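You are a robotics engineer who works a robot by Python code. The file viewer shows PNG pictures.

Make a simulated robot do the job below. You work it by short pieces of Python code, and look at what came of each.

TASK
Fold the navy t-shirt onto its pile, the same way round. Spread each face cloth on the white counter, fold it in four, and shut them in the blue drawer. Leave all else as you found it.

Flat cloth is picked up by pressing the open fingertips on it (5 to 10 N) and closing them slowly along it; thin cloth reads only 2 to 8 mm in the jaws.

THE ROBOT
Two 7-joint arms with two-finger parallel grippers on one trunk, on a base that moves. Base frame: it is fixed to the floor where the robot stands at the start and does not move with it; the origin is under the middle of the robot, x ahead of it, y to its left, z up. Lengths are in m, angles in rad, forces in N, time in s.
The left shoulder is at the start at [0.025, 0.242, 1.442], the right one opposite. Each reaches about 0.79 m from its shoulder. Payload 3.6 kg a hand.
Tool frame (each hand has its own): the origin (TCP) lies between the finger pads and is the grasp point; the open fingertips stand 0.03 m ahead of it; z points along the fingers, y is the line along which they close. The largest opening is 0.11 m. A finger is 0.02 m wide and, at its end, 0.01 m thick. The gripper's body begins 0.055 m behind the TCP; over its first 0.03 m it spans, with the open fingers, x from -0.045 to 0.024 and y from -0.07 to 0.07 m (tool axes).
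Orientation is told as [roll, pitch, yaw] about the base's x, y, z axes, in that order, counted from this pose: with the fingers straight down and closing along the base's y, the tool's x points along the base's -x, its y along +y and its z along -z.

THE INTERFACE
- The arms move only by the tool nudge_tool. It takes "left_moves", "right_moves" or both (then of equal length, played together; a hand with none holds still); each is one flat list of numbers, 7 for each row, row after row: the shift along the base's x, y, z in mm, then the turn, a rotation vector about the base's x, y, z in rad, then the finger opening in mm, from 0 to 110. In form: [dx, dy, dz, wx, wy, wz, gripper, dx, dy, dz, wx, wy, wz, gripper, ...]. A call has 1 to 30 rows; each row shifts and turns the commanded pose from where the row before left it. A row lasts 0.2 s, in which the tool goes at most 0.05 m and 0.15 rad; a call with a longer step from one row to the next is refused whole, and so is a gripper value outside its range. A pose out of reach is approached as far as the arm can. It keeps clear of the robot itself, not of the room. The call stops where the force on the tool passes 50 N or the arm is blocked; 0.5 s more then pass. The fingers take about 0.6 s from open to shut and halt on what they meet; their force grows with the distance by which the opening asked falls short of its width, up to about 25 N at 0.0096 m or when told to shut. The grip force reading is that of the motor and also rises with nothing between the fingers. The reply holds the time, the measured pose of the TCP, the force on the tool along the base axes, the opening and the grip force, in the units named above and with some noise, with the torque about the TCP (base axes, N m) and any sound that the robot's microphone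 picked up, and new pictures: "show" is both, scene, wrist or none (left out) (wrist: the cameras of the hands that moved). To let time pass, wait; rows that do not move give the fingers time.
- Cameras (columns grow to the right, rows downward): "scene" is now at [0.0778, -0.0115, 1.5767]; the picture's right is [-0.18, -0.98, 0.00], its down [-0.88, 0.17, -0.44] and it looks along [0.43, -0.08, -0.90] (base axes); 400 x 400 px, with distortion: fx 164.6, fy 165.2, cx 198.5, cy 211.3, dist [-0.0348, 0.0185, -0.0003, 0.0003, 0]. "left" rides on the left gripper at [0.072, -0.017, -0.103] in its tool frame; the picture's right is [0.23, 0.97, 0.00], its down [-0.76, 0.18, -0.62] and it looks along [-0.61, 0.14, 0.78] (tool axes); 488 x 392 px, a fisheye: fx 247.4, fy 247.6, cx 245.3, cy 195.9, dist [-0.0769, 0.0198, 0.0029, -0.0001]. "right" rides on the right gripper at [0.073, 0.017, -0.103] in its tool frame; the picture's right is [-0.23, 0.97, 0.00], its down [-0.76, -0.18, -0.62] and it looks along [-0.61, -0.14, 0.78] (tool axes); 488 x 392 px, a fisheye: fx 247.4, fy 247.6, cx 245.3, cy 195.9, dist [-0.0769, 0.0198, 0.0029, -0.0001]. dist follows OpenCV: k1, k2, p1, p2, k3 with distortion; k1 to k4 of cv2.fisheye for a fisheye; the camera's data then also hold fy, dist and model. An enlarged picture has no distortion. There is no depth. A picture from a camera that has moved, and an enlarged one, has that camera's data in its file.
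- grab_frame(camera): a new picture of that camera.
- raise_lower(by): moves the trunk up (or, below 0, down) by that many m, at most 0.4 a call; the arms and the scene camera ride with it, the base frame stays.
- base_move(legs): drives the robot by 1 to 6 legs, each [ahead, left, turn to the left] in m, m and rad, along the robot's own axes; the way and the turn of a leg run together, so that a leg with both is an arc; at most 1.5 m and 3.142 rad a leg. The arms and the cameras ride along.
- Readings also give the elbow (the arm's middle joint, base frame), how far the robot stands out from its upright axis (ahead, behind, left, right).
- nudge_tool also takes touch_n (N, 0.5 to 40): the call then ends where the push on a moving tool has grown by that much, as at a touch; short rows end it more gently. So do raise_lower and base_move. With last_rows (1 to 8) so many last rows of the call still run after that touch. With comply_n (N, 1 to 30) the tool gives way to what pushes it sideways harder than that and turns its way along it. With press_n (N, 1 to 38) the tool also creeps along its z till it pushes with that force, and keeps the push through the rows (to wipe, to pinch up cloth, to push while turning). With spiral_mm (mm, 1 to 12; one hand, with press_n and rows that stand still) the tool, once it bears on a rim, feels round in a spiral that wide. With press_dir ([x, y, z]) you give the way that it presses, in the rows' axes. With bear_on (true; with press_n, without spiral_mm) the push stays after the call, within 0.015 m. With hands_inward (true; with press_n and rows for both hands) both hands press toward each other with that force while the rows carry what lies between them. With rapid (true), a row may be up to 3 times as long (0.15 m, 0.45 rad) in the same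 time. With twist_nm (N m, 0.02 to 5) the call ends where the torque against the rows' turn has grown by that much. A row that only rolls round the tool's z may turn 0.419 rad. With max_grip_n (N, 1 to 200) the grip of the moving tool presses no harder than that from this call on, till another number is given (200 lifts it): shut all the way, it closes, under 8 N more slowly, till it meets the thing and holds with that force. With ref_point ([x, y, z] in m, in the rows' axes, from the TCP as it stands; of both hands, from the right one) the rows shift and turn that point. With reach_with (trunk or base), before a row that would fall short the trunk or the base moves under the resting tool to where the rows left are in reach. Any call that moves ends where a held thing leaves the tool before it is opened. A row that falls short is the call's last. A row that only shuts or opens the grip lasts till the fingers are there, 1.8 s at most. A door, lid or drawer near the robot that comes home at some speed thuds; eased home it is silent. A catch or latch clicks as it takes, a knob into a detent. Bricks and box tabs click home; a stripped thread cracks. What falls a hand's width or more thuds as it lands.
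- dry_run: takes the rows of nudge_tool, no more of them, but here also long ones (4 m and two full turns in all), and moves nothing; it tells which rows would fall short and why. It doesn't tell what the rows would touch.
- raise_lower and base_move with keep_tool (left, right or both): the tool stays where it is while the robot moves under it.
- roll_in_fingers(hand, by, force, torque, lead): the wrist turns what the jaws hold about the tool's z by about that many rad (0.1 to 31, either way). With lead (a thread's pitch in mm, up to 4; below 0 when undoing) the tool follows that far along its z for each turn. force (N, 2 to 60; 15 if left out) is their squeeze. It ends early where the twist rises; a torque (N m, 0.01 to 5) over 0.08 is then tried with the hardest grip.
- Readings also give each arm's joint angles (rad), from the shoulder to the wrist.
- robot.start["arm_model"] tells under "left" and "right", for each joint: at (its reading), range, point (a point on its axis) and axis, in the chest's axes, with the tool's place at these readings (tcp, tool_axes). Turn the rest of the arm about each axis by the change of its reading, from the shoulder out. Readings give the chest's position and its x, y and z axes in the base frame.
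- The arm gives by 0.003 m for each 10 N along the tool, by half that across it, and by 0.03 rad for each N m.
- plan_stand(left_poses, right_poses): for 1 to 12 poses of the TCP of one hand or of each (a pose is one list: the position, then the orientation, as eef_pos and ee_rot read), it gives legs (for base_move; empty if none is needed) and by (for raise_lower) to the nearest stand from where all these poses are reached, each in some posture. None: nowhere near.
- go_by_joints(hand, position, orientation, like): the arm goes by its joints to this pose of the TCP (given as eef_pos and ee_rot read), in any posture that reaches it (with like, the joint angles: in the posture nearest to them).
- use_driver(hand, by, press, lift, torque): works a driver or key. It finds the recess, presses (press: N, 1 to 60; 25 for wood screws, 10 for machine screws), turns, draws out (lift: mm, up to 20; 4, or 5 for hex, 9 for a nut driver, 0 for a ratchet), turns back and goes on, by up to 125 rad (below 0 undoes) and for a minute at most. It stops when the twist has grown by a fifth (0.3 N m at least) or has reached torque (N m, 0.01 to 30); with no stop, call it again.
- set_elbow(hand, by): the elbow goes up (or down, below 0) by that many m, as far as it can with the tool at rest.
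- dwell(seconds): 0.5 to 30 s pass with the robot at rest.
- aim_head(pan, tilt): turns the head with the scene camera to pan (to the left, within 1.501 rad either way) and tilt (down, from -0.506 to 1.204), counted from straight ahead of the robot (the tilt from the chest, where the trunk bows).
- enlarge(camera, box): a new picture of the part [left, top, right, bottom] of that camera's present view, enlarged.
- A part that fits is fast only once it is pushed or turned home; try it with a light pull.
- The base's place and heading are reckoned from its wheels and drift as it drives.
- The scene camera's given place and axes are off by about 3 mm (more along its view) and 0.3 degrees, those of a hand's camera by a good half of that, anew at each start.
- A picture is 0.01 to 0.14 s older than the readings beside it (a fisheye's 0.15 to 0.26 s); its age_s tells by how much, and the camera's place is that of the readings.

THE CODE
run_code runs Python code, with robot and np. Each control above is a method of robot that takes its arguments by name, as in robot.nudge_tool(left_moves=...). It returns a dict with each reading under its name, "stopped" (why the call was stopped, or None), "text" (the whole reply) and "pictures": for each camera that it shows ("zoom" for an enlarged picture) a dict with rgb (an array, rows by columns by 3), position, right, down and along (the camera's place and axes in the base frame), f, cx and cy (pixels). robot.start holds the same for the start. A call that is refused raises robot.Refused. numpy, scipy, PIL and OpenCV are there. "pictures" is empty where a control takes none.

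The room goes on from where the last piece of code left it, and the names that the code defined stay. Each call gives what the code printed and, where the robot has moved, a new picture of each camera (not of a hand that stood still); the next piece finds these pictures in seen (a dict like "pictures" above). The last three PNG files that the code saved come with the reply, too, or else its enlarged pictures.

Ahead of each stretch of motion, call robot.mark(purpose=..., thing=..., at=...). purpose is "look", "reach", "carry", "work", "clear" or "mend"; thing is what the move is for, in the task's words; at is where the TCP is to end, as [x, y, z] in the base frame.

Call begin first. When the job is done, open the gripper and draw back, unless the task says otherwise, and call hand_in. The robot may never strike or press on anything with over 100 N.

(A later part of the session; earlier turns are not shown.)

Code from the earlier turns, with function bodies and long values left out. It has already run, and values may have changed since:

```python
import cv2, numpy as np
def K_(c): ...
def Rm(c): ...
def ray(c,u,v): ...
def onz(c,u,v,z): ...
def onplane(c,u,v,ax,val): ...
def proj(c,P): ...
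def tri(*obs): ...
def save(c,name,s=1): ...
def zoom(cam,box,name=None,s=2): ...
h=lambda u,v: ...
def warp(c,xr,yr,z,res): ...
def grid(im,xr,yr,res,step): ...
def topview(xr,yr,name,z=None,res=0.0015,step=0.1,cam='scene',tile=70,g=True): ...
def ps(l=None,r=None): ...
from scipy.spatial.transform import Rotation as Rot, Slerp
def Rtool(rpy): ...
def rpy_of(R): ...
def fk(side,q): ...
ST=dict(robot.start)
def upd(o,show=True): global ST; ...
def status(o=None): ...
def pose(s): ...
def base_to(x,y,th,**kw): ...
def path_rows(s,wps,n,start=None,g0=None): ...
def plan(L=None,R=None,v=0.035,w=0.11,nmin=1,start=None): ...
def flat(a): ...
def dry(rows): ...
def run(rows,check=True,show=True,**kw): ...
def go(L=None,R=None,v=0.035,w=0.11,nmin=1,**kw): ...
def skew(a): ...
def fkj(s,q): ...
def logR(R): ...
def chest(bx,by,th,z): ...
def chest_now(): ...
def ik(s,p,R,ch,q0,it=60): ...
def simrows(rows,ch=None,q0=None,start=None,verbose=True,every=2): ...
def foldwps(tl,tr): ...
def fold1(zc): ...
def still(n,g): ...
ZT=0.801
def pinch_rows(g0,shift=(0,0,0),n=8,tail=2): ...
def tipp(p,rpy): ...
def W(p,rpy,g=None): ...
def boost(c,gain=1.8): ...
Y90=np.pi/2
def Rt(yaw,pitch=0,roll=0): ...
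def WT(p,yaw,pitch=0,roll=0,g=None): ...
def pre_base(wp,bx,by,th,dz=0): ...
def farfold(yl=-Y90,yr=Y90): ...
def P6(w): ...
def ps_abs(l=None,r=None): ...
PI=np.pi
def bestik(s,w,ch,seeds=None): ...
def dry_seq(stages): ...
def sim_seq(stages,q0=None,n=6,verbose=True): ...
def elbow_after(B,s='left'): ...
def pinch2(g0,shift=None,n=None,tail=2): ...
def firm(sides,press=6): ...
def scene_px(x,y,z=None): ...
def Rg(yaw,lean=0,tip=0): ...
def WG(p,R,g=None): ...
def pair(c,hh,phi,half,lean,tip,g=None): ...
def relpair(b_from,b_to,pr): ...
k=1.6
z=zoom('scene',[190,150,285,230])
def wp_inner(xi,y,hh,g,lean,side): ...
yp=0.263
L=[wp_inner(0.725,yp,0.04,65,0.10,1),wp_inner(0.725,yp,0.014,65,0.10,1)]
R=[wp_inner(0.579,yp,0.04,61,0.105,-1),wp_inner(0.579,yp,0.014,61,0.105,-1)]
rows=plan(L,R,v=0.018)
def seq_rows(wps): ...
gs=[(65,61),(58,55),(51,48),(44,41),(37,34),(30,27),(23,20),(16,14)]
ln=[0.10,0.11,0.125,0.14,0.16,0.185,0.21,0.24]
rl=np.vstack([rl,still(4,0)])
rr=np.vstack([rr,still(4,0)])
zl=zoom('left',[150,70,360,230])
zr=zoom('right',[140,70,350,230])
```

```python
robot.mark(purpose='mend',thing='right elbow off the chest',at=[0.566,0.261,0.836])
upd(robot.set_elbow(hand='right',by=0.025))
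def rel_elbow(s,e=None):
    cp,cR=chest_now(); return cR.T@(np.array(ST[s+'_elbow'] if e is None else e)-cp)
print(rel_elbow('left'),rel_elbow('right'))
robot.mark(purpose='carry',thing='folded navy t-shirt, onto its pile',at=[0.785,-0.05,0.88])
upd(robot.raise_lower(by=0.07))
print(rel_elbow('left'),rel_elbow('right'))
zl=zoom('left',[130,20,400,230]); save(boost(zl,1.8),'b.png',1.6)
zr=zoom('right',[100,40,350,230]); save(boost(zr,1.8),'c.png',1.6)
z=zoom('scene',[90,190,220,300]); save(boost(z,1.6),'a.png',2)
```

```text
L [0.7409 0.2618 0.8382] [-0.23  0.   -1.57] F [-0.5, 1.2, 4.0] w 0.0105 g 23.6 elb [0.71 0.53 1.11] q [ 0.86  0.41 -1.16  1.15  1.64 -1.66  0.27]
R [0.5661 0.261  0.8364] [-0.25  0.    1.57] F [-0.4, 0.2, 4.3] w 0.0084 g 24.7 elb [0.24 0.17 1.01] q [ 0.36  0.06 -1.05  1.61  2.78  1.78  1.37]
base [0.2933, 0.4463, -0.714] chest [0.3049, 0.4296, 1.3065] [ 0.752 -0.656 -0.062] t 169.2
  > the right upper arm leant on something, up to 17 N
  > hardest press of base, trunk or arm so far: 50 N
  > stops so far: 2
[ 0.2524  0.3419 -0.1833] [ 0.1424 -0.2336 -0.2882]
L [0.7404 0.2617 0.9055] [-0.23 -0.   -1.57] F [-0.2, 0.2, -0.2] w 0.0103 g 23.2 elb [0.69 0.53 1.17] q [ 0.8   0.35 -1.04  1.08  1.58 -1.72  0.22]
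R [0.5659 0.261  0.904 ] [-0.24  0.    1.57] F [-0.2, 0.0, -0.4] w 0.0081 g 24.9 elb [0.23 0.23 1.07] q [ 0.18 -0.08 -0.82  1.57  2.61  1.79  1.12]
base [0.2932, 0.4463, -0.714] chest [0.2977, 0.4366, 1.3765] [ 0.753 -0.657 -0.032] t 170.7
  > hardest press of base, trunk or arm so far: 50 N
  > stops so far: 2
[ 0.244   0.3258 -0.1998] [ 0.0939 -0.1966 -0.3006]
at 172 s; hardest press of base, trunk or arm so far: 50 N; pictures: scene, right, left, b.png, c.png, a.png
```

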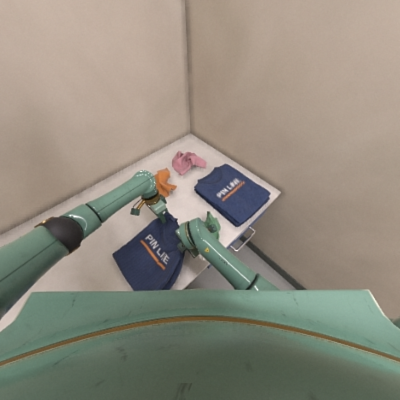

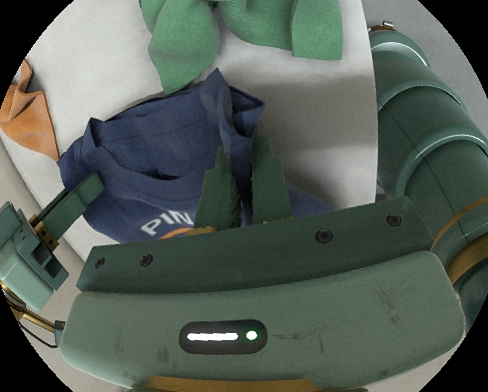

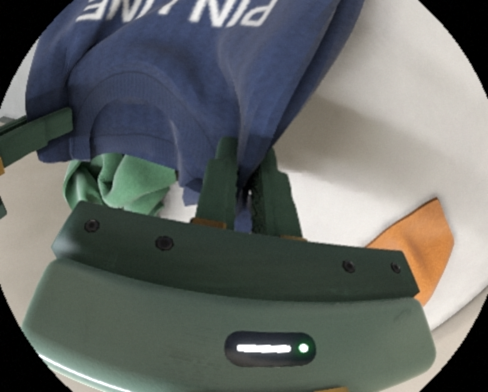

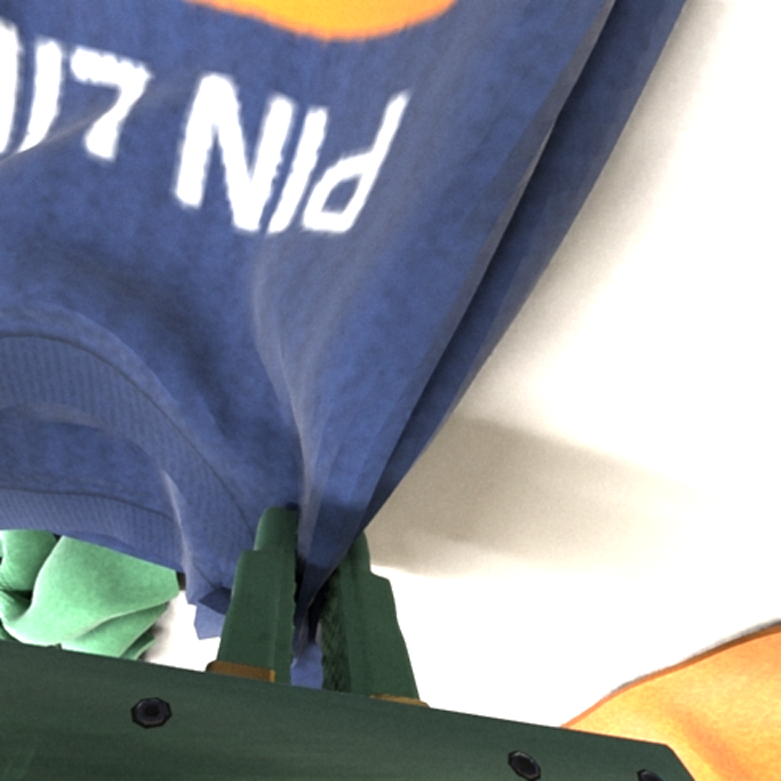

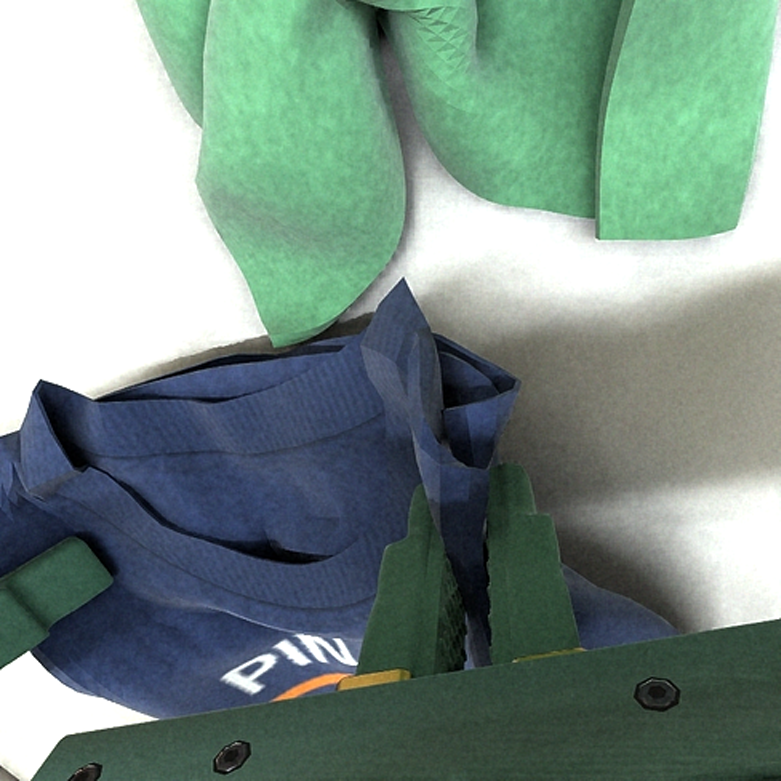

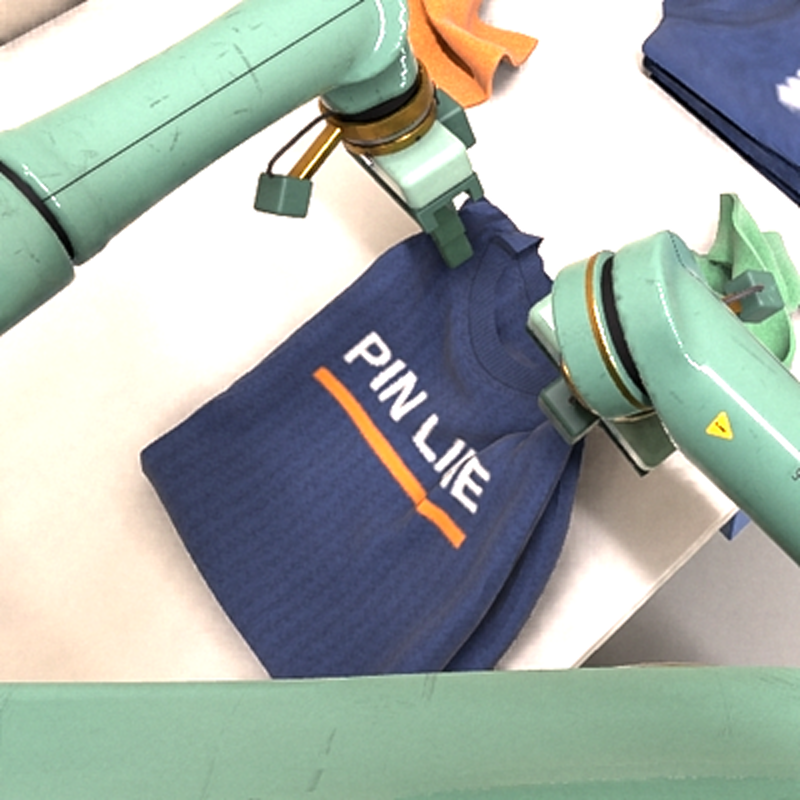

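```python
upd(robot.raise_lower(by=0.265))
print(rel_elbow('left'),rel_elbow('right'),ST['trunk travel left (down, up)'])
z=zoom('scene',[100,160,240,300]); save(boost(z,1.6),'a.png',2)
```

```text
L [0.7406 0.2619 1.1706] [-0.23 -0.   -1.57] F [-0.5, 0.1, -0.6] w 0.0103 g 22.9 elb [0.67 0.52 1.43] q [ 0.74  0.29 -0.91  1.    1.51 -1.77  0.18]
R [0.5659 0.2611 1.1688] [-0.24  0.    1.57] F [-0.1, 0.0, -1.1] w 0.0081 g 25.2 elb [0.23 0.23 1.34] q [ 0.2  -0.07 -0.83  1.53  2.66  1.77  1.15]
base [0.2933, 0.4463, -0.714] chest [0.2888, 0.4442, 1.6413] [ 0.754 -0.658  0.   ] t 177.6
  > hardest press of base, trunk or arm so far: 50 N
  > stops so far: 2
[ 0.2383  0.3083 -0.2133] [ 0.0987 -0.1996 -0.3004] [-0.755, 0.008]
at 178 s; hardest press of base, trunk or arm so far: 50 N; pictures: scene, right, left, a.png
```

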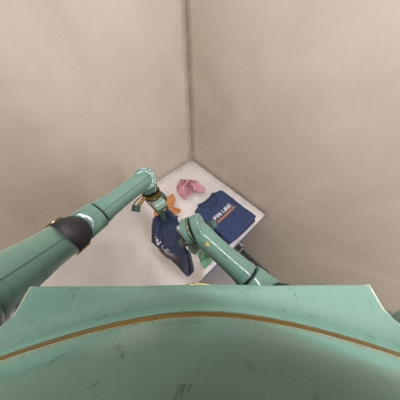

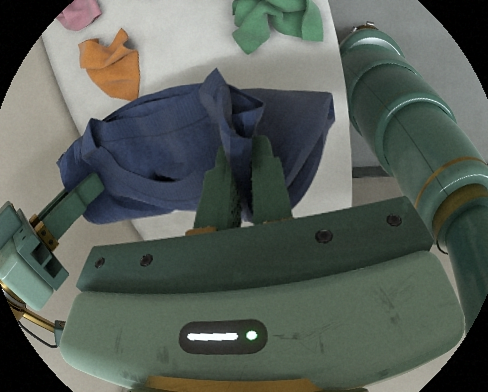

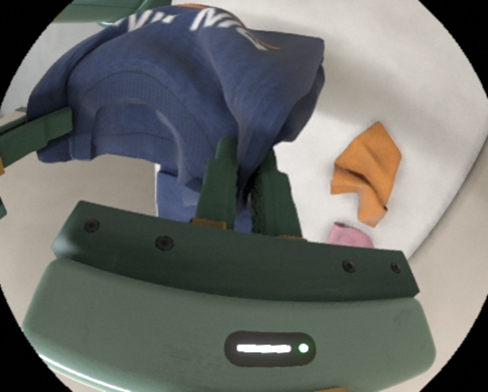

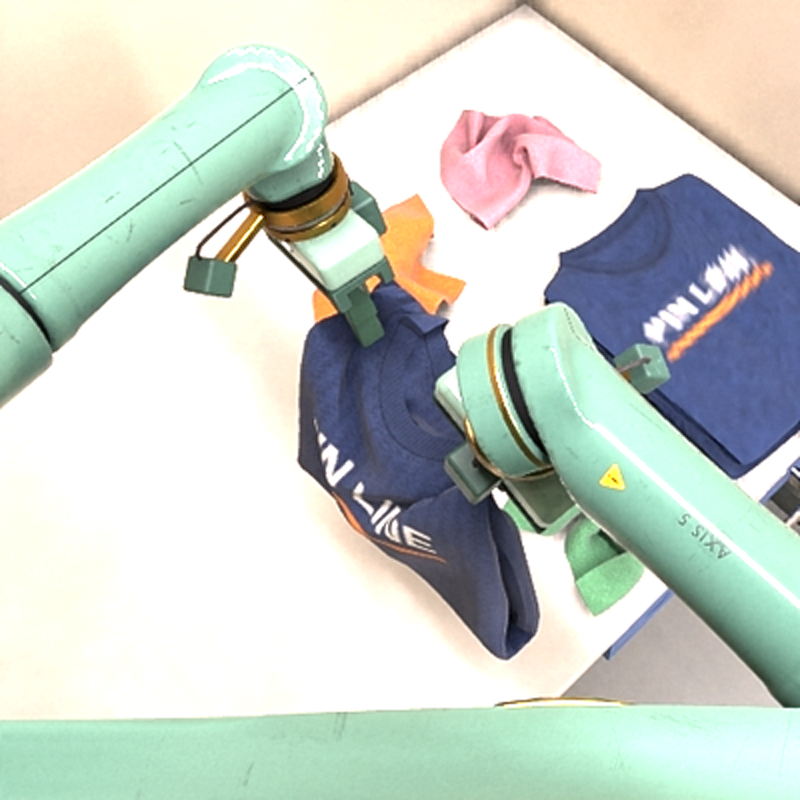

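```python
print(tri((seen['right'],333,93),(z,505/2,658/2)),tri((seen['left'],324,39),(z,299/2,460/2)))
def tipof(s):
    p,R=pose(s); return p+0.03*R[:,2]
print(tipof('left'),tipof('right'))
HALF=0.0803
G1=(0.2933,0.4463,-0.714,1.6413)
A=(0.08,0.15,-0.42,1.64); A2=(0.08,0.15,-0.42,1.52); Bs=(0.19,0.14,-0.40,1.43); Cs=(0.30,0.11,-0.34,1.33)
yc=-0.13; ph=0.04
hang=pair((0.50,yc),0.39,ph,HALF,0.2,-0.4)
stg=[(G1,*pair((0.645,0.22),0.375,-1.15,HALF,0.22,-0.15)),(G1,*relpair(A,G1,hang)),(A,*hang),
     (A2,*pair((0.50,yc),0.345,ph,HALF,0.2,-0.4)),(A2,*pair((0.59,yc),0.26,ph,HALF,0.2,-0.4)),
     (Bs,*pair((0.59,yc),0.26,ph,HALF,0.2,-0.4)),(Bs,*pair((0.69,yc),0.16,ph,HALF,0.2,-0.35)),
     (Cs,*pair((0.69,yc),0.16,ph,HALF,0.2,-0.35)),(Cs,*pair((0.79,yc),0.055,ph,HALF,0.2,-0.1))]
sim_seq(stg); print(dry_seq(stg)); print(relpair(A,G1,hang)[0][0],relpair(A,G1,hang)[1][0])
```

```text
(array([0.5101, 0.3103, 0.8744]), [0.01, 0.01]) (array([0.7685, 0.3575, 0.96  ]), [0.0004, 0.0004])
[0.7338 0.2618 1.1414] [0.5731 0.2609 1.1397]
l 0 err 0.000 q [ 0.61  0.44 -0.86  1.44  1.39 -1.65  0.7 ] elb [0.68 0.58 1.41] rel elb [ 0.2   0.35 -0.23] rel wr [ 0.44  0.19 -0.25]
l 1 err 0.000 q [ 0.52 -0.   -0.95  1.41  0.58 -1.73  1.89] elb [0.58 0.49 1.38] rel elb [ 0.19  0.22 -0.26] rel wr [ 0.37 -0.01 -0.25]
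l 2 err 0.000 q [ 0.52 -0.   -0.95  1.41  0.59 -1.73  1.9 ] elb [0.34 0.27 1.38] rel elb [ 0.19  0.22 -0.26] rel wr [ 0.37 -0.01 -0.25]
l 3 err 0.000 q [ 0.52 -0.05 -0.83  1.59  0.71 -2.06  1.95] elb [0.34 0.26 1.26] rel elb [ 0.19  0.2  -0.26] rel wr [ 0.37 -0.01 -0.17]
l 4 err 0.000 q [ 0.7  -0.   -0.91  1.08  0.63 -1.47  1.68] elb [0.38 0.25 1.29] rel elb [ 0.23  0.22 -0.23] rel wr [ 0.45  0.03 -0.25]
l 5 err 0.000 q [ 0.48 -0.06 -0.85  1.68  0.72 -2.13  1.99] elb [0.43 0.25 1.16] rel elb [ 0.18  0.2  -0.27] rel wr [ 0.34 -0.02 -0.16]
l 6 err 0.000 q [ 0.68  0.   -0.91  1.1   0.67 -1.47  1.66] elb [0.49 0.25 1.2 ] rel elb [ 0.23  0.22 -0.23] rel wr [ 0.44  0.03 -0.26]
l 7 err 0.000 q [ 0.45 -0.04 -0.85  1.79  0.8  -2.22  2.  ] elb [0.53 0.25 1.05] rel elb [ 0.17  0.21 -0.27] rel wr [ 0.32 -0.01 -0.15]
l 8 err 0.000 q [ 0.7  -0.02 -0.78  1.07  0.93 -1.62  1.53] elb [0.6  0.23 1.09] rel elb [ 0.24  0.21 -0.22] rel wr [ 0.47  0.04 -0.24]
r 0 err 0.000 q [ 0.36  0.15 -0.88  1.68  2.82  1.86  0.74] elb [0.23 0.15 1.35] rel elb [ 0.15 -0.27 -0.28] rel wr [ 0.33 -0.04 -0.25]
r 1 err 0.000 q [ 0.48 -0.09  0.11  1.26  2.83  1.78 -1.12] elb [0.29 0.16 1.38] rel elb [ 0.19 -0.22 -0.26] rel wr [ 0.48 -0.23 -0.25]
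r 2 err 0.000 q [ 0.48 -0.09  0.1   1.26  2.83  1.78 -1.12] elb [ 0.16 -0.12  1.38] rel elb [ 0.19 -0.22 -0.26] rel wr [ 0.48 -0.23 -0.24]
r 3 err 0.000 q [ 0.52 -0.03  0.    1.46  2.77  2.07 -1.11] elb [ 0.17 -0.14  1.26] rel elb [ 0.2  -0.23 -0.26] rel wr [ 0.48 -0.23 -0.17]
r 4 err 0.000 q [ 0.92 -0.15  0.32  0.45  2.83  1.3  -1.01] elb [ 0.26 -0.15  1.35] rel elb [ 0.28 -0.21 -0.16] rel wr [ 0.56 -0.2  -0.25]
r 5 err 0.000 q [ 0.44 -0.06  0.06  1.61  2.65  2.19 -1.2 ] elb [ 0.27 -0.14  1.16] rel elb [ 0.18 -0.22 -0.27] rel wr [ 0.45 -0.24 -0.16]
r 6 err 0.000 q [ 0.85 -0.16  0.31  0.58  2.76  1.4  -1.01] elb [ 0.36 -0.15  1.24] rel elb [ 0.27 -0.2  -0.18] rel wr [ 0.55 -0.2  -0.26]
r 7 err 0.000 q [ 0.37 -0.04  0.03  1.79  2.55  2.35 -1.2 ] elb [ 0.38 -0.16  1.04] rel elb [ 0.16 -0.23 -0.28] rel wr [ 0.42 -0.24 -0.15]
r 8 err 0.000 q [ 0.91 -0.16  0.24  0.56  2.58  1.65 -0.91] elb [ 0.51 -0.17  1.15] rel elb [ 0.28 -0.2  -0.17] rel wr [ 0.56 -0.19 -0.23]
every row is in reach
[0.6247 0.143  1.2181] [ 0.5814 -0.024   1.2181]
at 178 s; hardest press of base, trunk or arm so far: 50 N; pictures: scene
```

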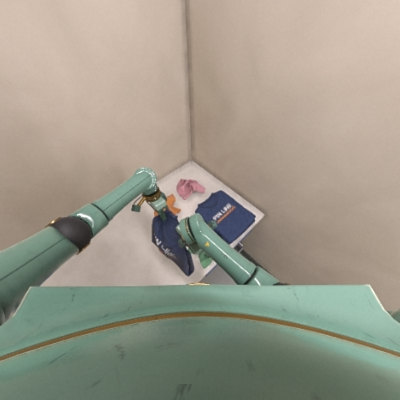

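```python
def pair_path(p0,p1,n):
    L=[];R=[]
    for a in np.linspace(0,1,n+1)[1:]:
        v=np.array(p0)*(1-a)+np.array(p1)*a; l,r=pair(v[:2],v[2],v[3],v[4],v[5],v[6]); L.append(l);R.append(r)
    return L,R
hl,hr=relpair(A,G1,hang); c=((hl[0]+0.03*hl[1][:,2])+(hr[0]+0.03*hr[1][:,2]))/2
L,R=pair_path([0.6535,0.2613,0.34,-1.576,HALF,0.235,0],[c[0],c[1],0.39,ph+G1[2]-A[2],HALF,0.2,-0.4],8)
rows=plan(L,R,v=0.022,w=0.07); print(len(rows['left'])); run(rows)
print(rel_elbow('left'),rel_elbow('right'),elbow_after(A,'right'))
base_to(*A[:3])
z=zoom('scene',[130,130,290,290]); save(boost(z,1.6),'a.png',2)
```

```text
20
L [0.6255 0.1429 1.2187] [-0.2  -0.4  -0.26] F [-0.2, -0.3, -0.2] w 0.0095 g 22.1 elb [0.57 0.49 1.38] q [ 0.5  -0.   -0.92  1.4   0.58 -1.72  1.86]
R [ 0.5819 -0.024   1.2187] [-0.2   0.4   2.89] F [-0.3, 0.4, -0.9] w 0.0081 g 23.7 elb [0.31 0.17 1.38] q [ 0.5  -0.16  0.2   1.22  2.74  1.78 -1.18]
base [0.2933, 0.4463, -0.714] chest [0.2888, 0.4444, 1.6415] [ 0.754 -0.658  0.   ] t 182.8
  > left joints allow a turn about the tool's z of: [5.585, -0.873]
  > right joints allow a turn about the tool's z of: [0.524, -1.92]
  > hardest press of base, trunk or arm so far: 50 N
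  > stops so far: 2
[ 0.1846  0.2178 -0.2656] [ 0.1927 -0.1959 -0.2566] [ 0.1715 -0.111   1.385 ]
L [ 0.4963 -0.0298  1.2189] [-0.2  -0.4   0.05] F [-0.3, 0.0, -0.3] w 0.0095 g 20.9 elb [0.34 0.28 1.38] q [ 0.5  -0.   -0.92  1.4   0.58 -1.72  1.86]
R [ 0.5054 -0.2025  1.2188] [-0.2   0.39 -3.09] F [-0.2, 0.2, -1.1] w 0.0081 g 23.6 elb [ 0.18 -0.1   1.39] q [ 0.5  -0.16  0.2   1.22  2.74  1.78 -1.17]
base [0.0873, 0.1544, -0.413] chest [0.0846, 0.1555, 1.6414] [ 0.917 -0.398  0.   ] t 186.0
  > hardest press of base, trunk or arm so far: 50 N
  > stops so far: 2
at 186 s; hardest press of base, trunk or arm so far: 50 N; pictures: scene, right, left, a.png
```

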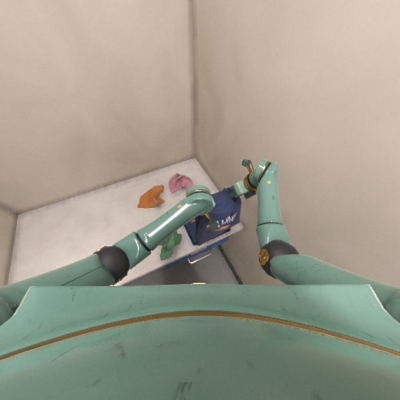

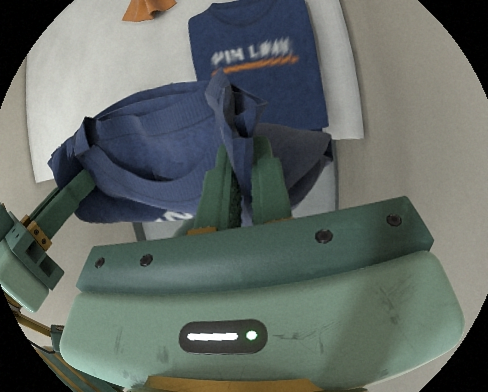

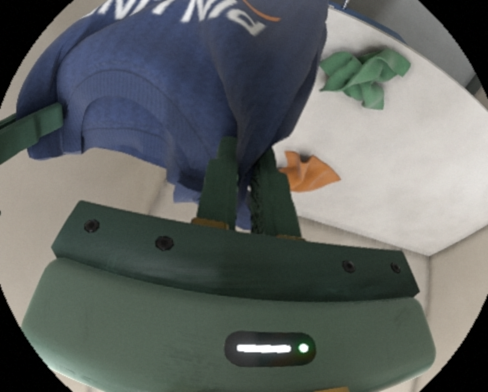

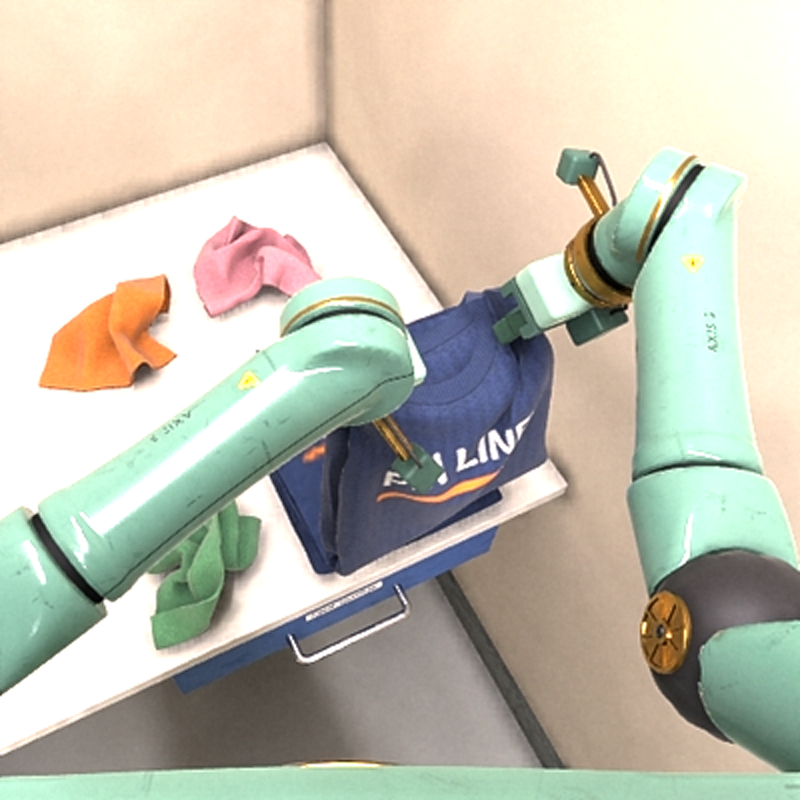

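```python
zr=zoom('right',[170,0,380,170]); save(boost(zr,1.8),'b.png',1.6)
T=topview((0.35,0.95),(-0.45,0.1),'a.png',z=0.838,res=0.0007,cam='right',tile=0,step=0.05)
zs=zoom('scene',[180,195,255,260]); save(boost(zs,1.8),'c.png',2)
print('counter corner',onz(seen['right'],363,139,ZT),onz(z,567/2,487/2,ZT))
```

```text
counter corner [ 0.4948 -0.352   0.801 ] [ 0.4933 -0.3553  0.801 ]
at 188 s; hardest press of base, trunk or arm so far: 50 N; pictures: b.png, a.png, c.png
```

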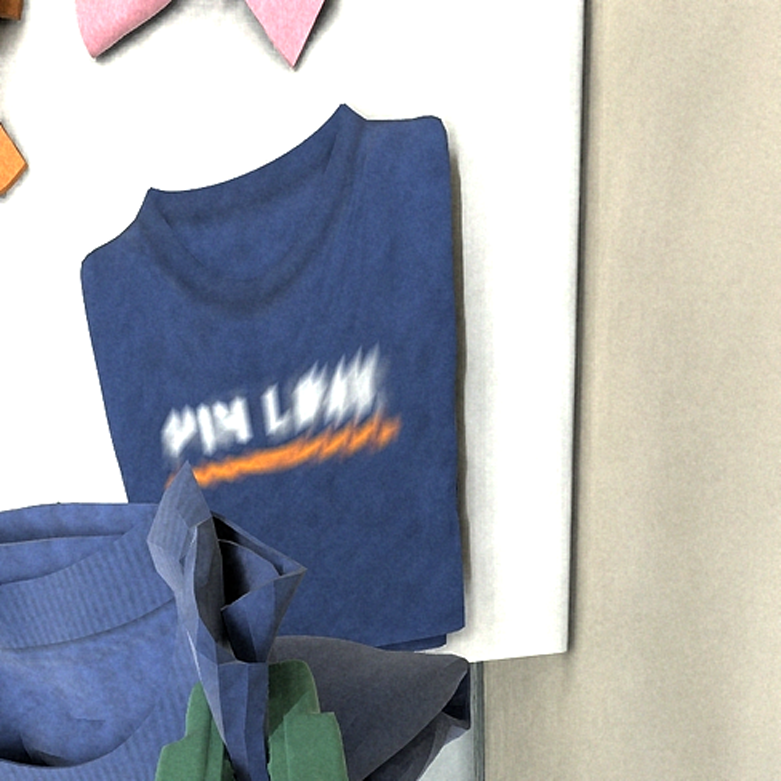

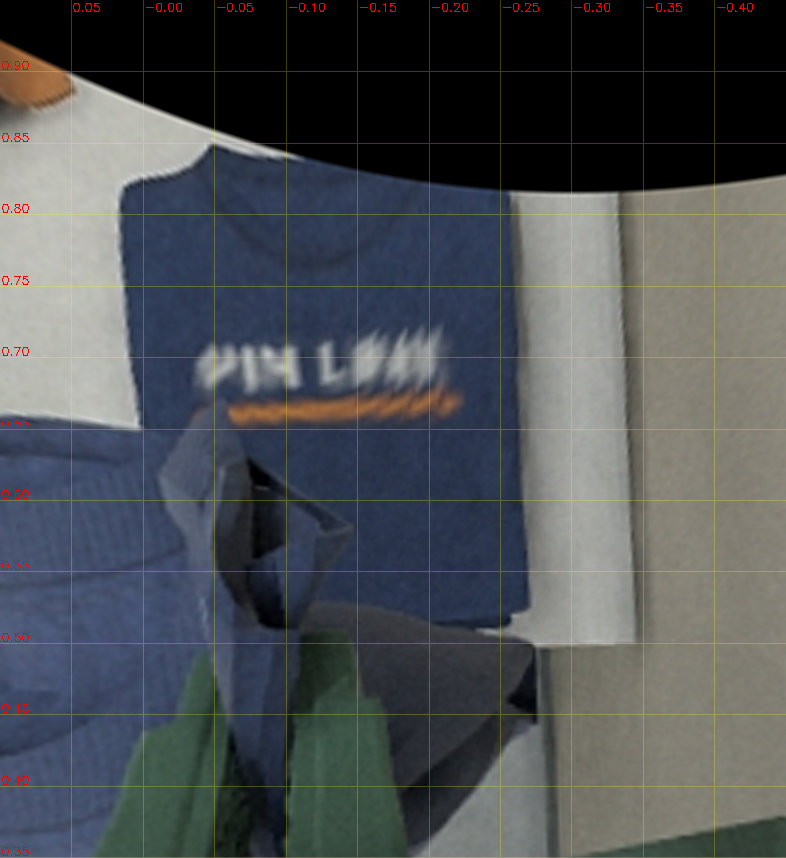

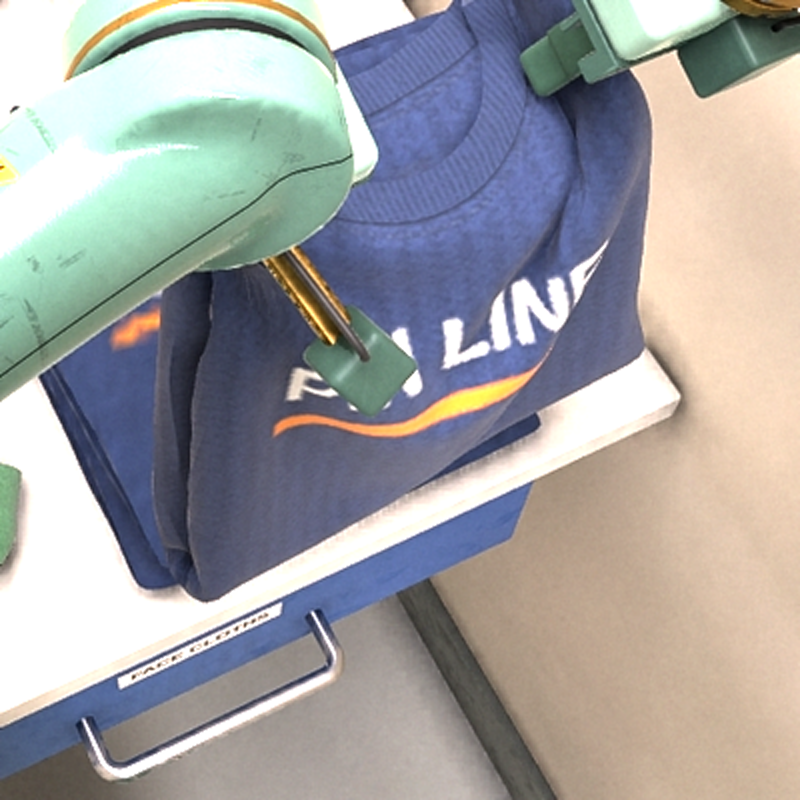

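```python
X,e=tri((zr,468/1.6,660/1.6),(zs,643/2,352/2)); print(X,e)
X2,e=tri((zr,468/1.6,725/1.6),(zs,643/2,352/2)); print(X2,e)
for zz in(0.90,0.92,0.94): print(zz,onz(zs,205/2,600/2,zz),onz(zs,178/2,575/2,zz),onz(zs,430/2,478/2,zz),onz(zs,643/2,352/2,zz))
print(tipof('left'),tipof('right'))
```

```text
[ 0.4943 -0.2802  0.9257] [0.0151, 0.0151]
[ 0.4684 -0.2681  0.9717] [0.0022, 0.0022]
0.9 [ 0.4589 -0.014   0.9   ] [ 0.4774 -0.0064  0.9   ] [ 0.4737 -0.1557  0.9   ] [ 0.4947 -0.3046  0.9   ]
0.92 [ 0.452  -0.0109  0.92  ] [ 0.4701 -0.0035  0.92  ] [ 0.4665 -0.1495  0.92  ] [ 0.4871 -0.295   0.92  ]
0.94 [ 0.4452 -0.0079  0.94  ] [ 0.4629 -0.0006  0.94  ] [ 0.4593 -0.1432  0.94  ] [ 0.4794 -0.2853  0.94  ]
[ 0.5079 -0.0352  1.1918] [ 0.5164 -0.1961  1.1916]
at 188 s; hardest press of base, trunk or arm so far: 50 N; pictures: none, as the robot has not moved
```

```python
upd(robot.raise_lower(by=-0.13,keep_tool='both'))
ph=0.055
def lay(x,hh,tip,lean=0.2): return pair((x,-0.116-0.002*(x-0.51)/0.28),hh,ph,HALF,lean,tip)
w=[lay(0.53,0.335,-0.42),lay(0.547,0.298,-0.45),lay(0.60,0.245,-0.48)]
rows=plan([a[0] for a in w],[a[1] for a in w],v=0.018); _=simrows(rows,every=4); run(rows)
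zs=zoom('scene',[160,150,280,270]); save(boost(zs,1.8),'c.png',2)
```

```text
L [ 0.4959 -0.0312  1.2193] [-0.2  -0.4   0.05] F [-0.3, -0.3, -0.3] w 0.0095 g 21.1 elb [0.33 0.24 1.26] q [ 0.52 -0.14 -0.7   1.69  0.78 -2.3   1.95]
R [ 0.5048 -0.204   1.2191] [-0.2   0.4  -3.09] F [-0.1, 0.0, -1.1] w 0.0081 g 23.9 elb [ 0.19 -0.14  1.27] q [ 0.59 -0.04  0.    1.52  2.62  2.3  -1.19]
base [0.0872, 0.1543, -0.413] chest [0.0853, 0.1531, 1.5116] [ 0.917 -0.398 -0.005] t 190.5
  > hardest press of base, trunk or arm so far: 50 N
  > stops so far: 2
l 0 [ 0.5  -0.03  1.21] err 0.000 q [ 0.52 -0.12 -0.72  1.67  0.77 -2.25  1.94] elb [0.33 0.25 1.26]
l 4 [ 0.52 -0.03  1.14] err 0.000 q [ 0.56 -0.   -0.86  1.47  0.63 -1.85  1.86] elb [0.36 0.27 1.26]
l 8 [ 0.57 -0.03  1.08] err 0.000 q [ 0.65  0.01 -0.94  1.14  0.53 -1.47  1.73] elb [0.38 0.27 1.27]
l 9 [ 0.58 -0.03  1.07] err 0.000 q [ 0.67  0.01 -0.95  1.09  0.52 -1.41  1.71] elb [0.38 0.26 1.28]
r 0 [ 0.51 -0.2   1.21] err 0.000 q [ 0.58 -0.06  0.02  1.5   2.63  2.25 -1.19] elb [ 0.19 -0.14  1.27]
r 4 [ 0.53 -0.2   1.14] err 0.000 q [ 0.58 -0.17  0.18  1.24  2.71  1.85 -1.17] elb [ 0.2  -0.11  1.27]
r 8 [ 0.58 -0.2   1.08] err 0.000 q [ 0.8  -0.19  0.35  0.67  2.83  1.35 -1.09] elb [ 0.25 -0.13  1.31]
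r 9 [ 0.59 -0.2   1.07] err 0.000 q [ 0.87 -0.18  0.42  0.51  2.83  1.24 -1.08] elb [ 0.26 -0.14  1.33]
L [ 0.5821 -0.0308  1.0721] [-0.2  -0.48  0.05] F [-0.3, -0.4, 0.1] w 0.0095 g 20.9 elb [0.38 0.27 1.28] q [ 0.66  0.   -0.94  1.09  0.52 -1.41  1.71]
R [ 0.5916 -0.2028  1.0718] [-0.2   0.48 -3.09] F [-0.2, 0.1, -0.7] w 0.0081 g 24.1 elb [ 0.26 -0.13  1.34] q [ 0.89 -0.2   0.54  0.5   2.74  1.23 -1.1 ]
base [0.0872, 0.1543, -0.413] chest [0.0852, 0.1532, 1.5117] [ 0.917 -0.398 -0.005] t 193.2
  > left joints allow a turn about the tool's z of: [5.236, -1.571]
  > right joints allow a turn about the tool's z of: [4.189, -1.92]
  > hardest press of base, trunk or arm so far: 50 N
  > stops so far: 2
at 193 s; hardest press of base, trunk or arm so far: 50 N; pictures: scene, right, left, c.png
```

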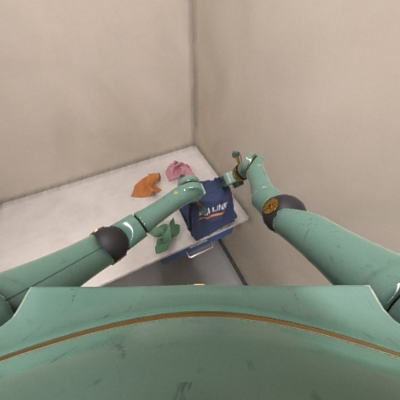

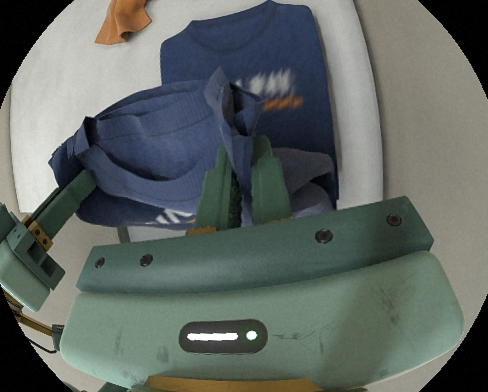

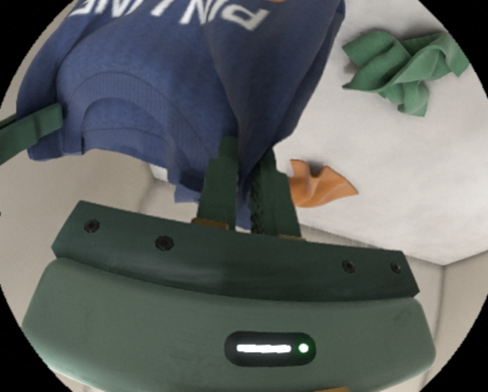

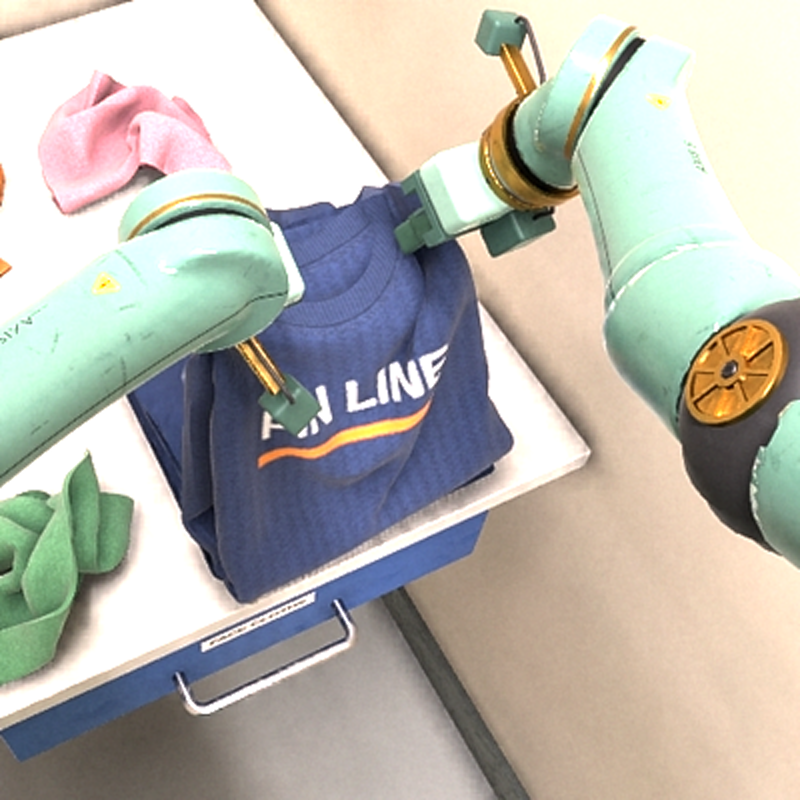

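```python
print(onz(zs,243/2,602/2,0.845),onz(zs,400/2,520/2,0.845),onz(zs,513/2,443/2,0.85))
base_to(0.20,0.14,-0.40,keep_tool='both')
upd(robot.raise_lower(by=-0.09,keep_tool='both'))
print(rel_elbow('left'),rel_elbow('right'))
w=[lay(0.655,0.2,-0.45),lay(0.705,0.15,-0.4)]
rows=plan([a[0] for a in w],[a[1] for a in w],v=0.018); _=simrows(rows,every=4); print(dry(rows))
```

```text
[ 0.4708 -0.0033  0.845 ] [ 0.4854 -0.1511  0.845 ] [ 0.5102 -0.2729  0.85  ]
L [ 0.5824 -0.0305  1.0718] [-0.2  -0.48  0.06] F [-0.3, -0.3, 0.0] w 0.0092 g 21.6 elb [0.4  0.28 1.25] q [ 0.55  0.01 -0.94  1.27  0.48 -1.55  1.8 ]
R [ 0.592  -0.202   1.0719] [-0.2   0.48 -3.08] F [-0.5, 0.2, -1.1] w 0.0081 g 24.2 elb [ 0.27 -0.09  1.28] q [ 0.63 -0.29  0.47  1.    2.68  1.52 -1.26]
base [0.1281, 0.1479, -0.404] chest [0.1311, 0.1479, 1.5121] [ 0.92  -0.393 -0.005] t 195.7
  > hardest press of base, trunk or arm so far: 50 N
  > stops so far: 2
  > cut short: leg 1
L [ 0.5825 -0.0305  1.0716] [-0.2  -0.48  0.06] F [-0.3, -0.5, 0.0] w 0.0092 g 21.8 elb [0.4  0.28 1.23] q [ 0.55  0.02 -0.92  1.34  0.5  -1.62  1.81]
R [ 0.5924 -0.2018  1.0718] [-0.2   0.48 -3.08] F [-0.3, 0.0, -1.1] w 0.0081 g 23.6 elb [ 0.27 -0.09  1.26] q [ 0.62 -0.3   0.45  1.08  2.65  1.61 -1.27]
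base [0.1281, 0.1478, -0.404] chest [0.1322, 0.1478, 1.4933] [ 0.92  -0.393 -0.007] t 196.8
  > right hand out of reach, approached as far as the arm can: row 1
  > hardest press of base, trunk or arm so far: 50 N
  > stops so far: 2
[ 0.1986  0.2235 -0.2571] [ 0.2174 -0.1621 -0.2289]
l 0 [ 0.59 -0.03  1.07] err 0.000 q [ 0.57  0.02 -0.92  1.29  0.51 -1.58  1.78] elb [0.41 0.27 1.24]
l 4 [ 0.65 -0.03  1.01] err 0.000 q [ 0.74 -0.06 -0.96  0.77  0.52 -1.16  1.56] elb [0.43 0.24 1.27]
l 7 [ 0.69 -0.03  0.98] err 0.020 q [ 0.94 -0.27 -1.54  0.06  1.15 -0.67  1.24] elb [0.44 0.2  1.31]
r 0 [ 0.6  -0.2   1.07] err 0.000 q [ 0.66 -0.29  0.47  0.99  2.66  1.55 -1.25] elb [ 0.27 -0.09  1.27]
r 4 [ 0.66 -0.2   1.01] err 0.035 q [ 1.04 -0.12  0.78  0.06  2.62  0.91 -0.98] elb [ 0.31 -0.15  1.33]
r 7 [ 0.7  -0.2   0.98] err 0.083 q [ 1.02 -0.14  1.15  0.06  2.33  0.84 -0.99] elb [ 0.31 -0.14  1.33]
left hand would fall short: row 7, 8 (row 7: the arm is stretched; short by 0.008 m and 0.0 rad; the last pose is in reach with the trunk moved by -0.15 m; with reach_with the robot looks for a place from which the rows are in reach)
right hand would fall short: row 4, 5, 6, 7, 8 (row 4: the arm is stretched; short by 0.012 m and 0.0 rad; the last pose is in reach with the trunk moved by -0.3 m; with reach_with the robot looks for a place from which the rows are in reach)
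at 197 s; hardest press of base, trunk or arm so far: 50 N; pictures: scene
```

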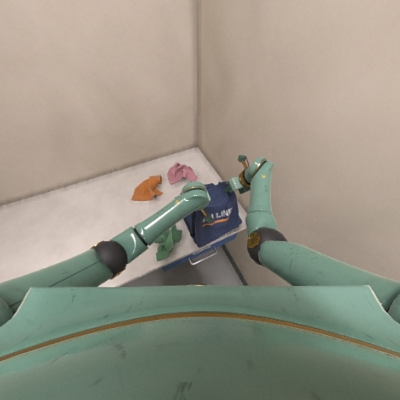

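```python
bx,by,bt=ST['robot x, y, heading']
base_to(bx+0.065,by,bt)
upd(robot.raise_lower(by=-0.095))
print(rel_elbow('left'),rel_elbow('right'))
zs=zoom('scene',[160,150,290,280]); save(boost(zs,1.8),'c.png',2)
T=topview((0.4,0.95),(-0.4,0.1),'a.png',z=0.845,res=0.0007,tile=70,step=0.05)
```

```text
L [ 0.6482 -0.0306  1.0717] [-0.2  -0.48  0.06] F [-0.5, -0.3, 0.0] w 0.0092 g 21.4 elb [0.47 0.28 1.23] q [ 0.55  0.02 -0.92  1.34  0.51 -1.63  1.81]
R [ 0.6576 -0.2019  1.0723] [-0.2   0.48 -3.08] F [-0.2, 0.2, -1.3] w 0.0081 g 24.1 elb [ 0.32 -0.11  1.25] q [ 0.58 -0.18  0.21  1.09  2.84  1.6  -1.13]
base [0.1981, 0.1521, -0.406] chest [0.1976, 0.1478, 1.4916] [ 0.919 -0.393 -0.006] t 199.6
  > hardest press of base, trunk or arm so far: 50 N
  > stops so far: 2
L [ 0.6493 -0.031   0.9773] [-0.2  -0.48  0.06] F [-0.3, 0.0, 0.2] w 0.0092 g 21.2 elb [0.47 0.28 1.14] q [ 0.55  0.02 -0.91  1.37  0.5  -1.65  1.81]
R [ 0.6586 -0.202   0.9778] [-0.2   0.48 -3.08] F [-0.2, -0.1, -0.5] w 0.0081 g 23.5 elb [ 0.32 -0.1   1.15] q [ 0.58 -0.22  0.26  1.13  2.78  1.63 -1.17]
base [0.1981, 0.1521, -0.406] chest [0.2047, 0.1454, 1.3967] [ 0.919 -0.393 -0.025] t 201.5
  > hardest press of base, trunk or arm so far: 50 N
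  > stops so far: 2
[ 0.1978  0.224  -0.2569] [ 0.2116 -0.1821 -0.2404]
at 203 s; hardest press of base, trunk or arm so far: 50 N; pictures: scene, right, left, c.png, a.png
```

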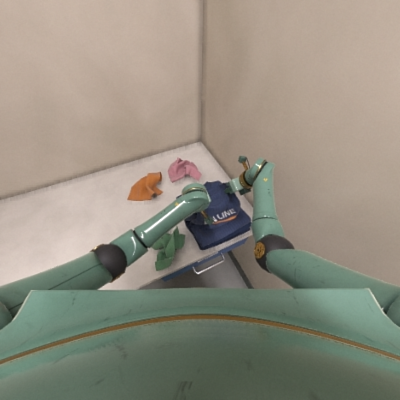

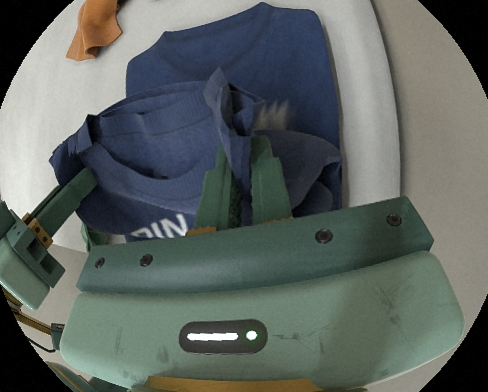

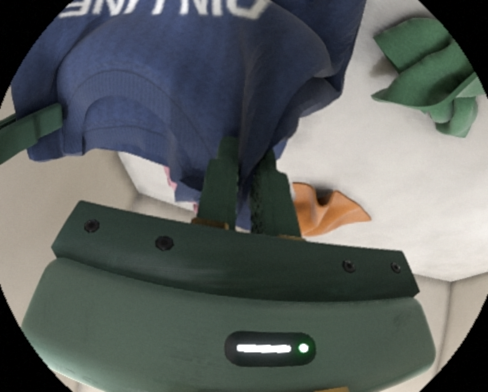

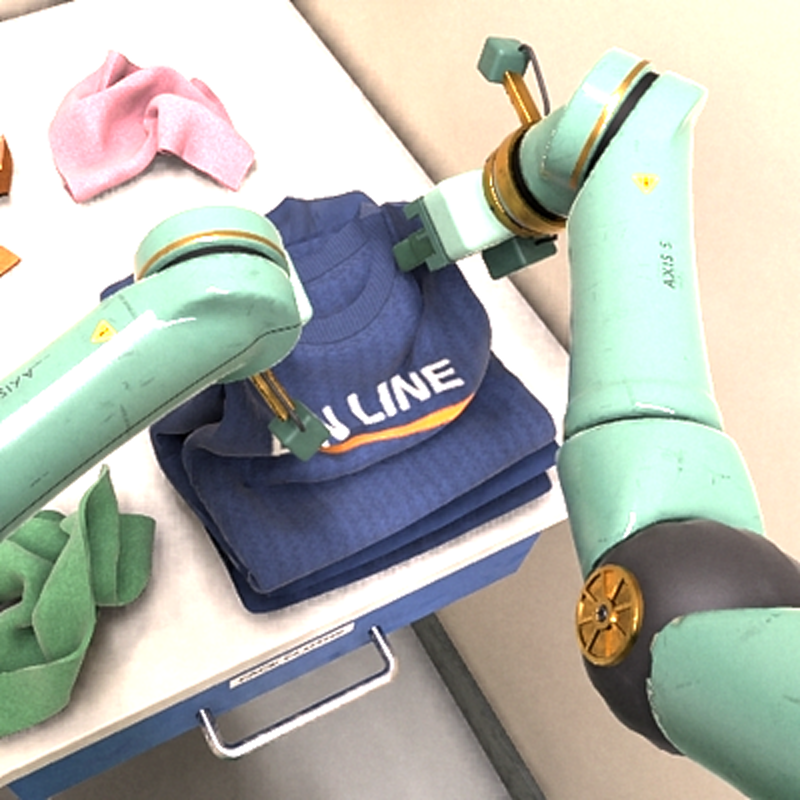

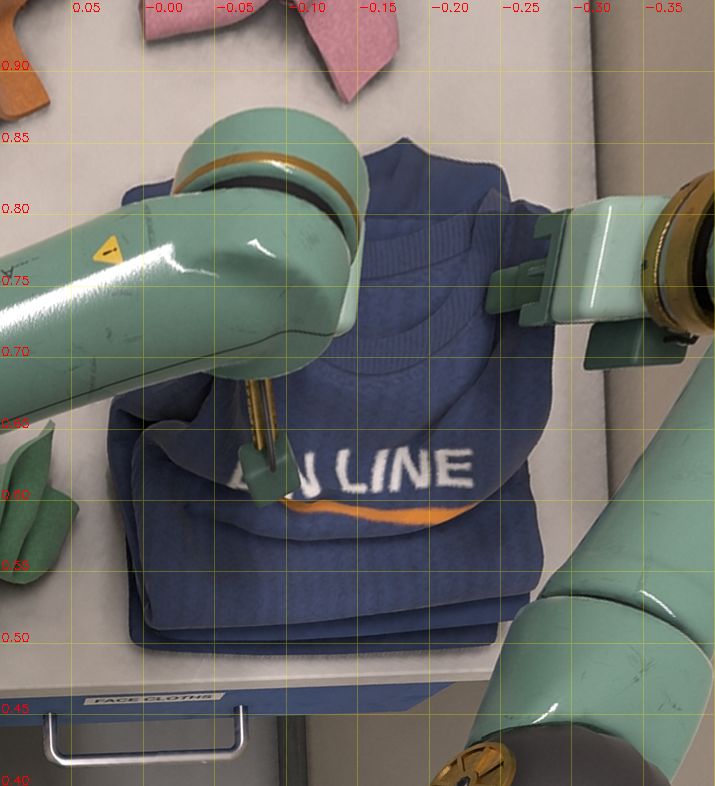

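```python
bx,by,bt=ST['robot x, y, heading']
base_to(bx+0.07,by,bt)
upd(robot.raise_lower(by=-0.06))
print(rel_elbow('left'),rel_elbow('right'),tipof('left'),tipof('right'))
ph=0.06
def lay(x,hh,tip,lean=0.2,y=-0.118): return pair((x,y),hh,ph,HALF,lean,tip)
w=[lay(0.768,0.075,-0.35),lay(0.79,0.056,-0.2)]
rows=plan([a[0] for a in w],[a[1] for a in w],v=0.015,w=0.06); _=simrows(rows,every=4); print(dry(rows))
```

```text
L [ 0.7214 -0.0324  0.9762] [-0.2  -0.48  0.06] F [-0.2, -0.4, 0.4] w 0.0092 g 20.8 elb [0.54 0.27 1.14] q [ 0.55  0.02 -0.91  1.37  0.5  -1.65  1.81]
R [ 0.7302 -0.2036  0.9764] [-0.2   0.48 -3.08] F [-0.2, -0.1, -0.8] w 0.0081 g 23.8 elb [ 0.39 -0.1   1.15] q [ 0.58 -0.22  0.26  1.13  2.78  1.63 -1.17]
base [0.2695, 0.1482, -0.406] chest [0.2774, 0.1447, 1.3968] [ 0.918 -0.395 -0.026] t 206.6
  > hardest press of base, trunk or arm so far: 50 N
  > stops so far: 2
L [ 0.7207 -0.0319  0.9171] [-0.2  -0.48  0.06] F [-0.3, -0.3, 0.4] w 0.0092 g 21.4 elb [0.54 0.28 1.07] q [ 0.55  0.02 -0.9   1.41  0.5  -1.68  1.82]
R [ 0.7301 -0.2038  0.9178] [-0.2   0.48 -3.08] F [0.1, -0.3, -0.6] w 0.0078 g 23.5 elb [ 0.39 -0.1   1.08] q [ 0.57 -0.22  0.25  1.18  2.78  1.66 -1.18]
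base [0.2695, 0.1482, -0.406] chest [0.2837, 0.1416, 1.3363] [ 0.918 -0.395 -0.047] t 208.0
  > hardest press of base, trunk or arm so far: 50 N
  > stops so far: 2
[ 0.1983  0.2262 -0.2573] [ 0.2095 -0.1812 -0.2417] [ 0.7345 -0.0371  0.891 ] [ 0.7434 -0.197   0.8918]
l 0 [ 0.73 -0.03  0.91] err 0.000 q [ 0.57  0.02 -0.89  1.36  0.54 -1.65  1.79] elb [0.55 0.27 1.07]
l 4 [ 0.78 -0.03  0.89] err 0.000 q [ 0.75 -0.03 -0.78  0.96  0.79 -1.48  1.53] elb [0.58 0.24 1.11]
r 0 [ 0.74 -0.2   0.91] err 0.000 q [ 0.63 -0.21  0.25  1.09  2.76  1.64 -1.15] elb [ 0.41 -0.11  1.1 ]
r 4 [ 0.79 -0.2   0.89] err 0.028 q [ 1.15 -0.14  0.47  0.06  2.62  1.21 -0.85] elb [ 0.48 -0.15  1.19]
right hand would fall short: row 4, 5 (row 4: the arm is stretched; short by 0.01 m and 0.035 rad; the last pose is in reach with the trunk moved by -0.15 m; with reach_with the robot looks for a place from which the rows are in reach)
at 208 s; hardest press of base, trunk or arm so far: 50 N; pictures: scene, right, left
```

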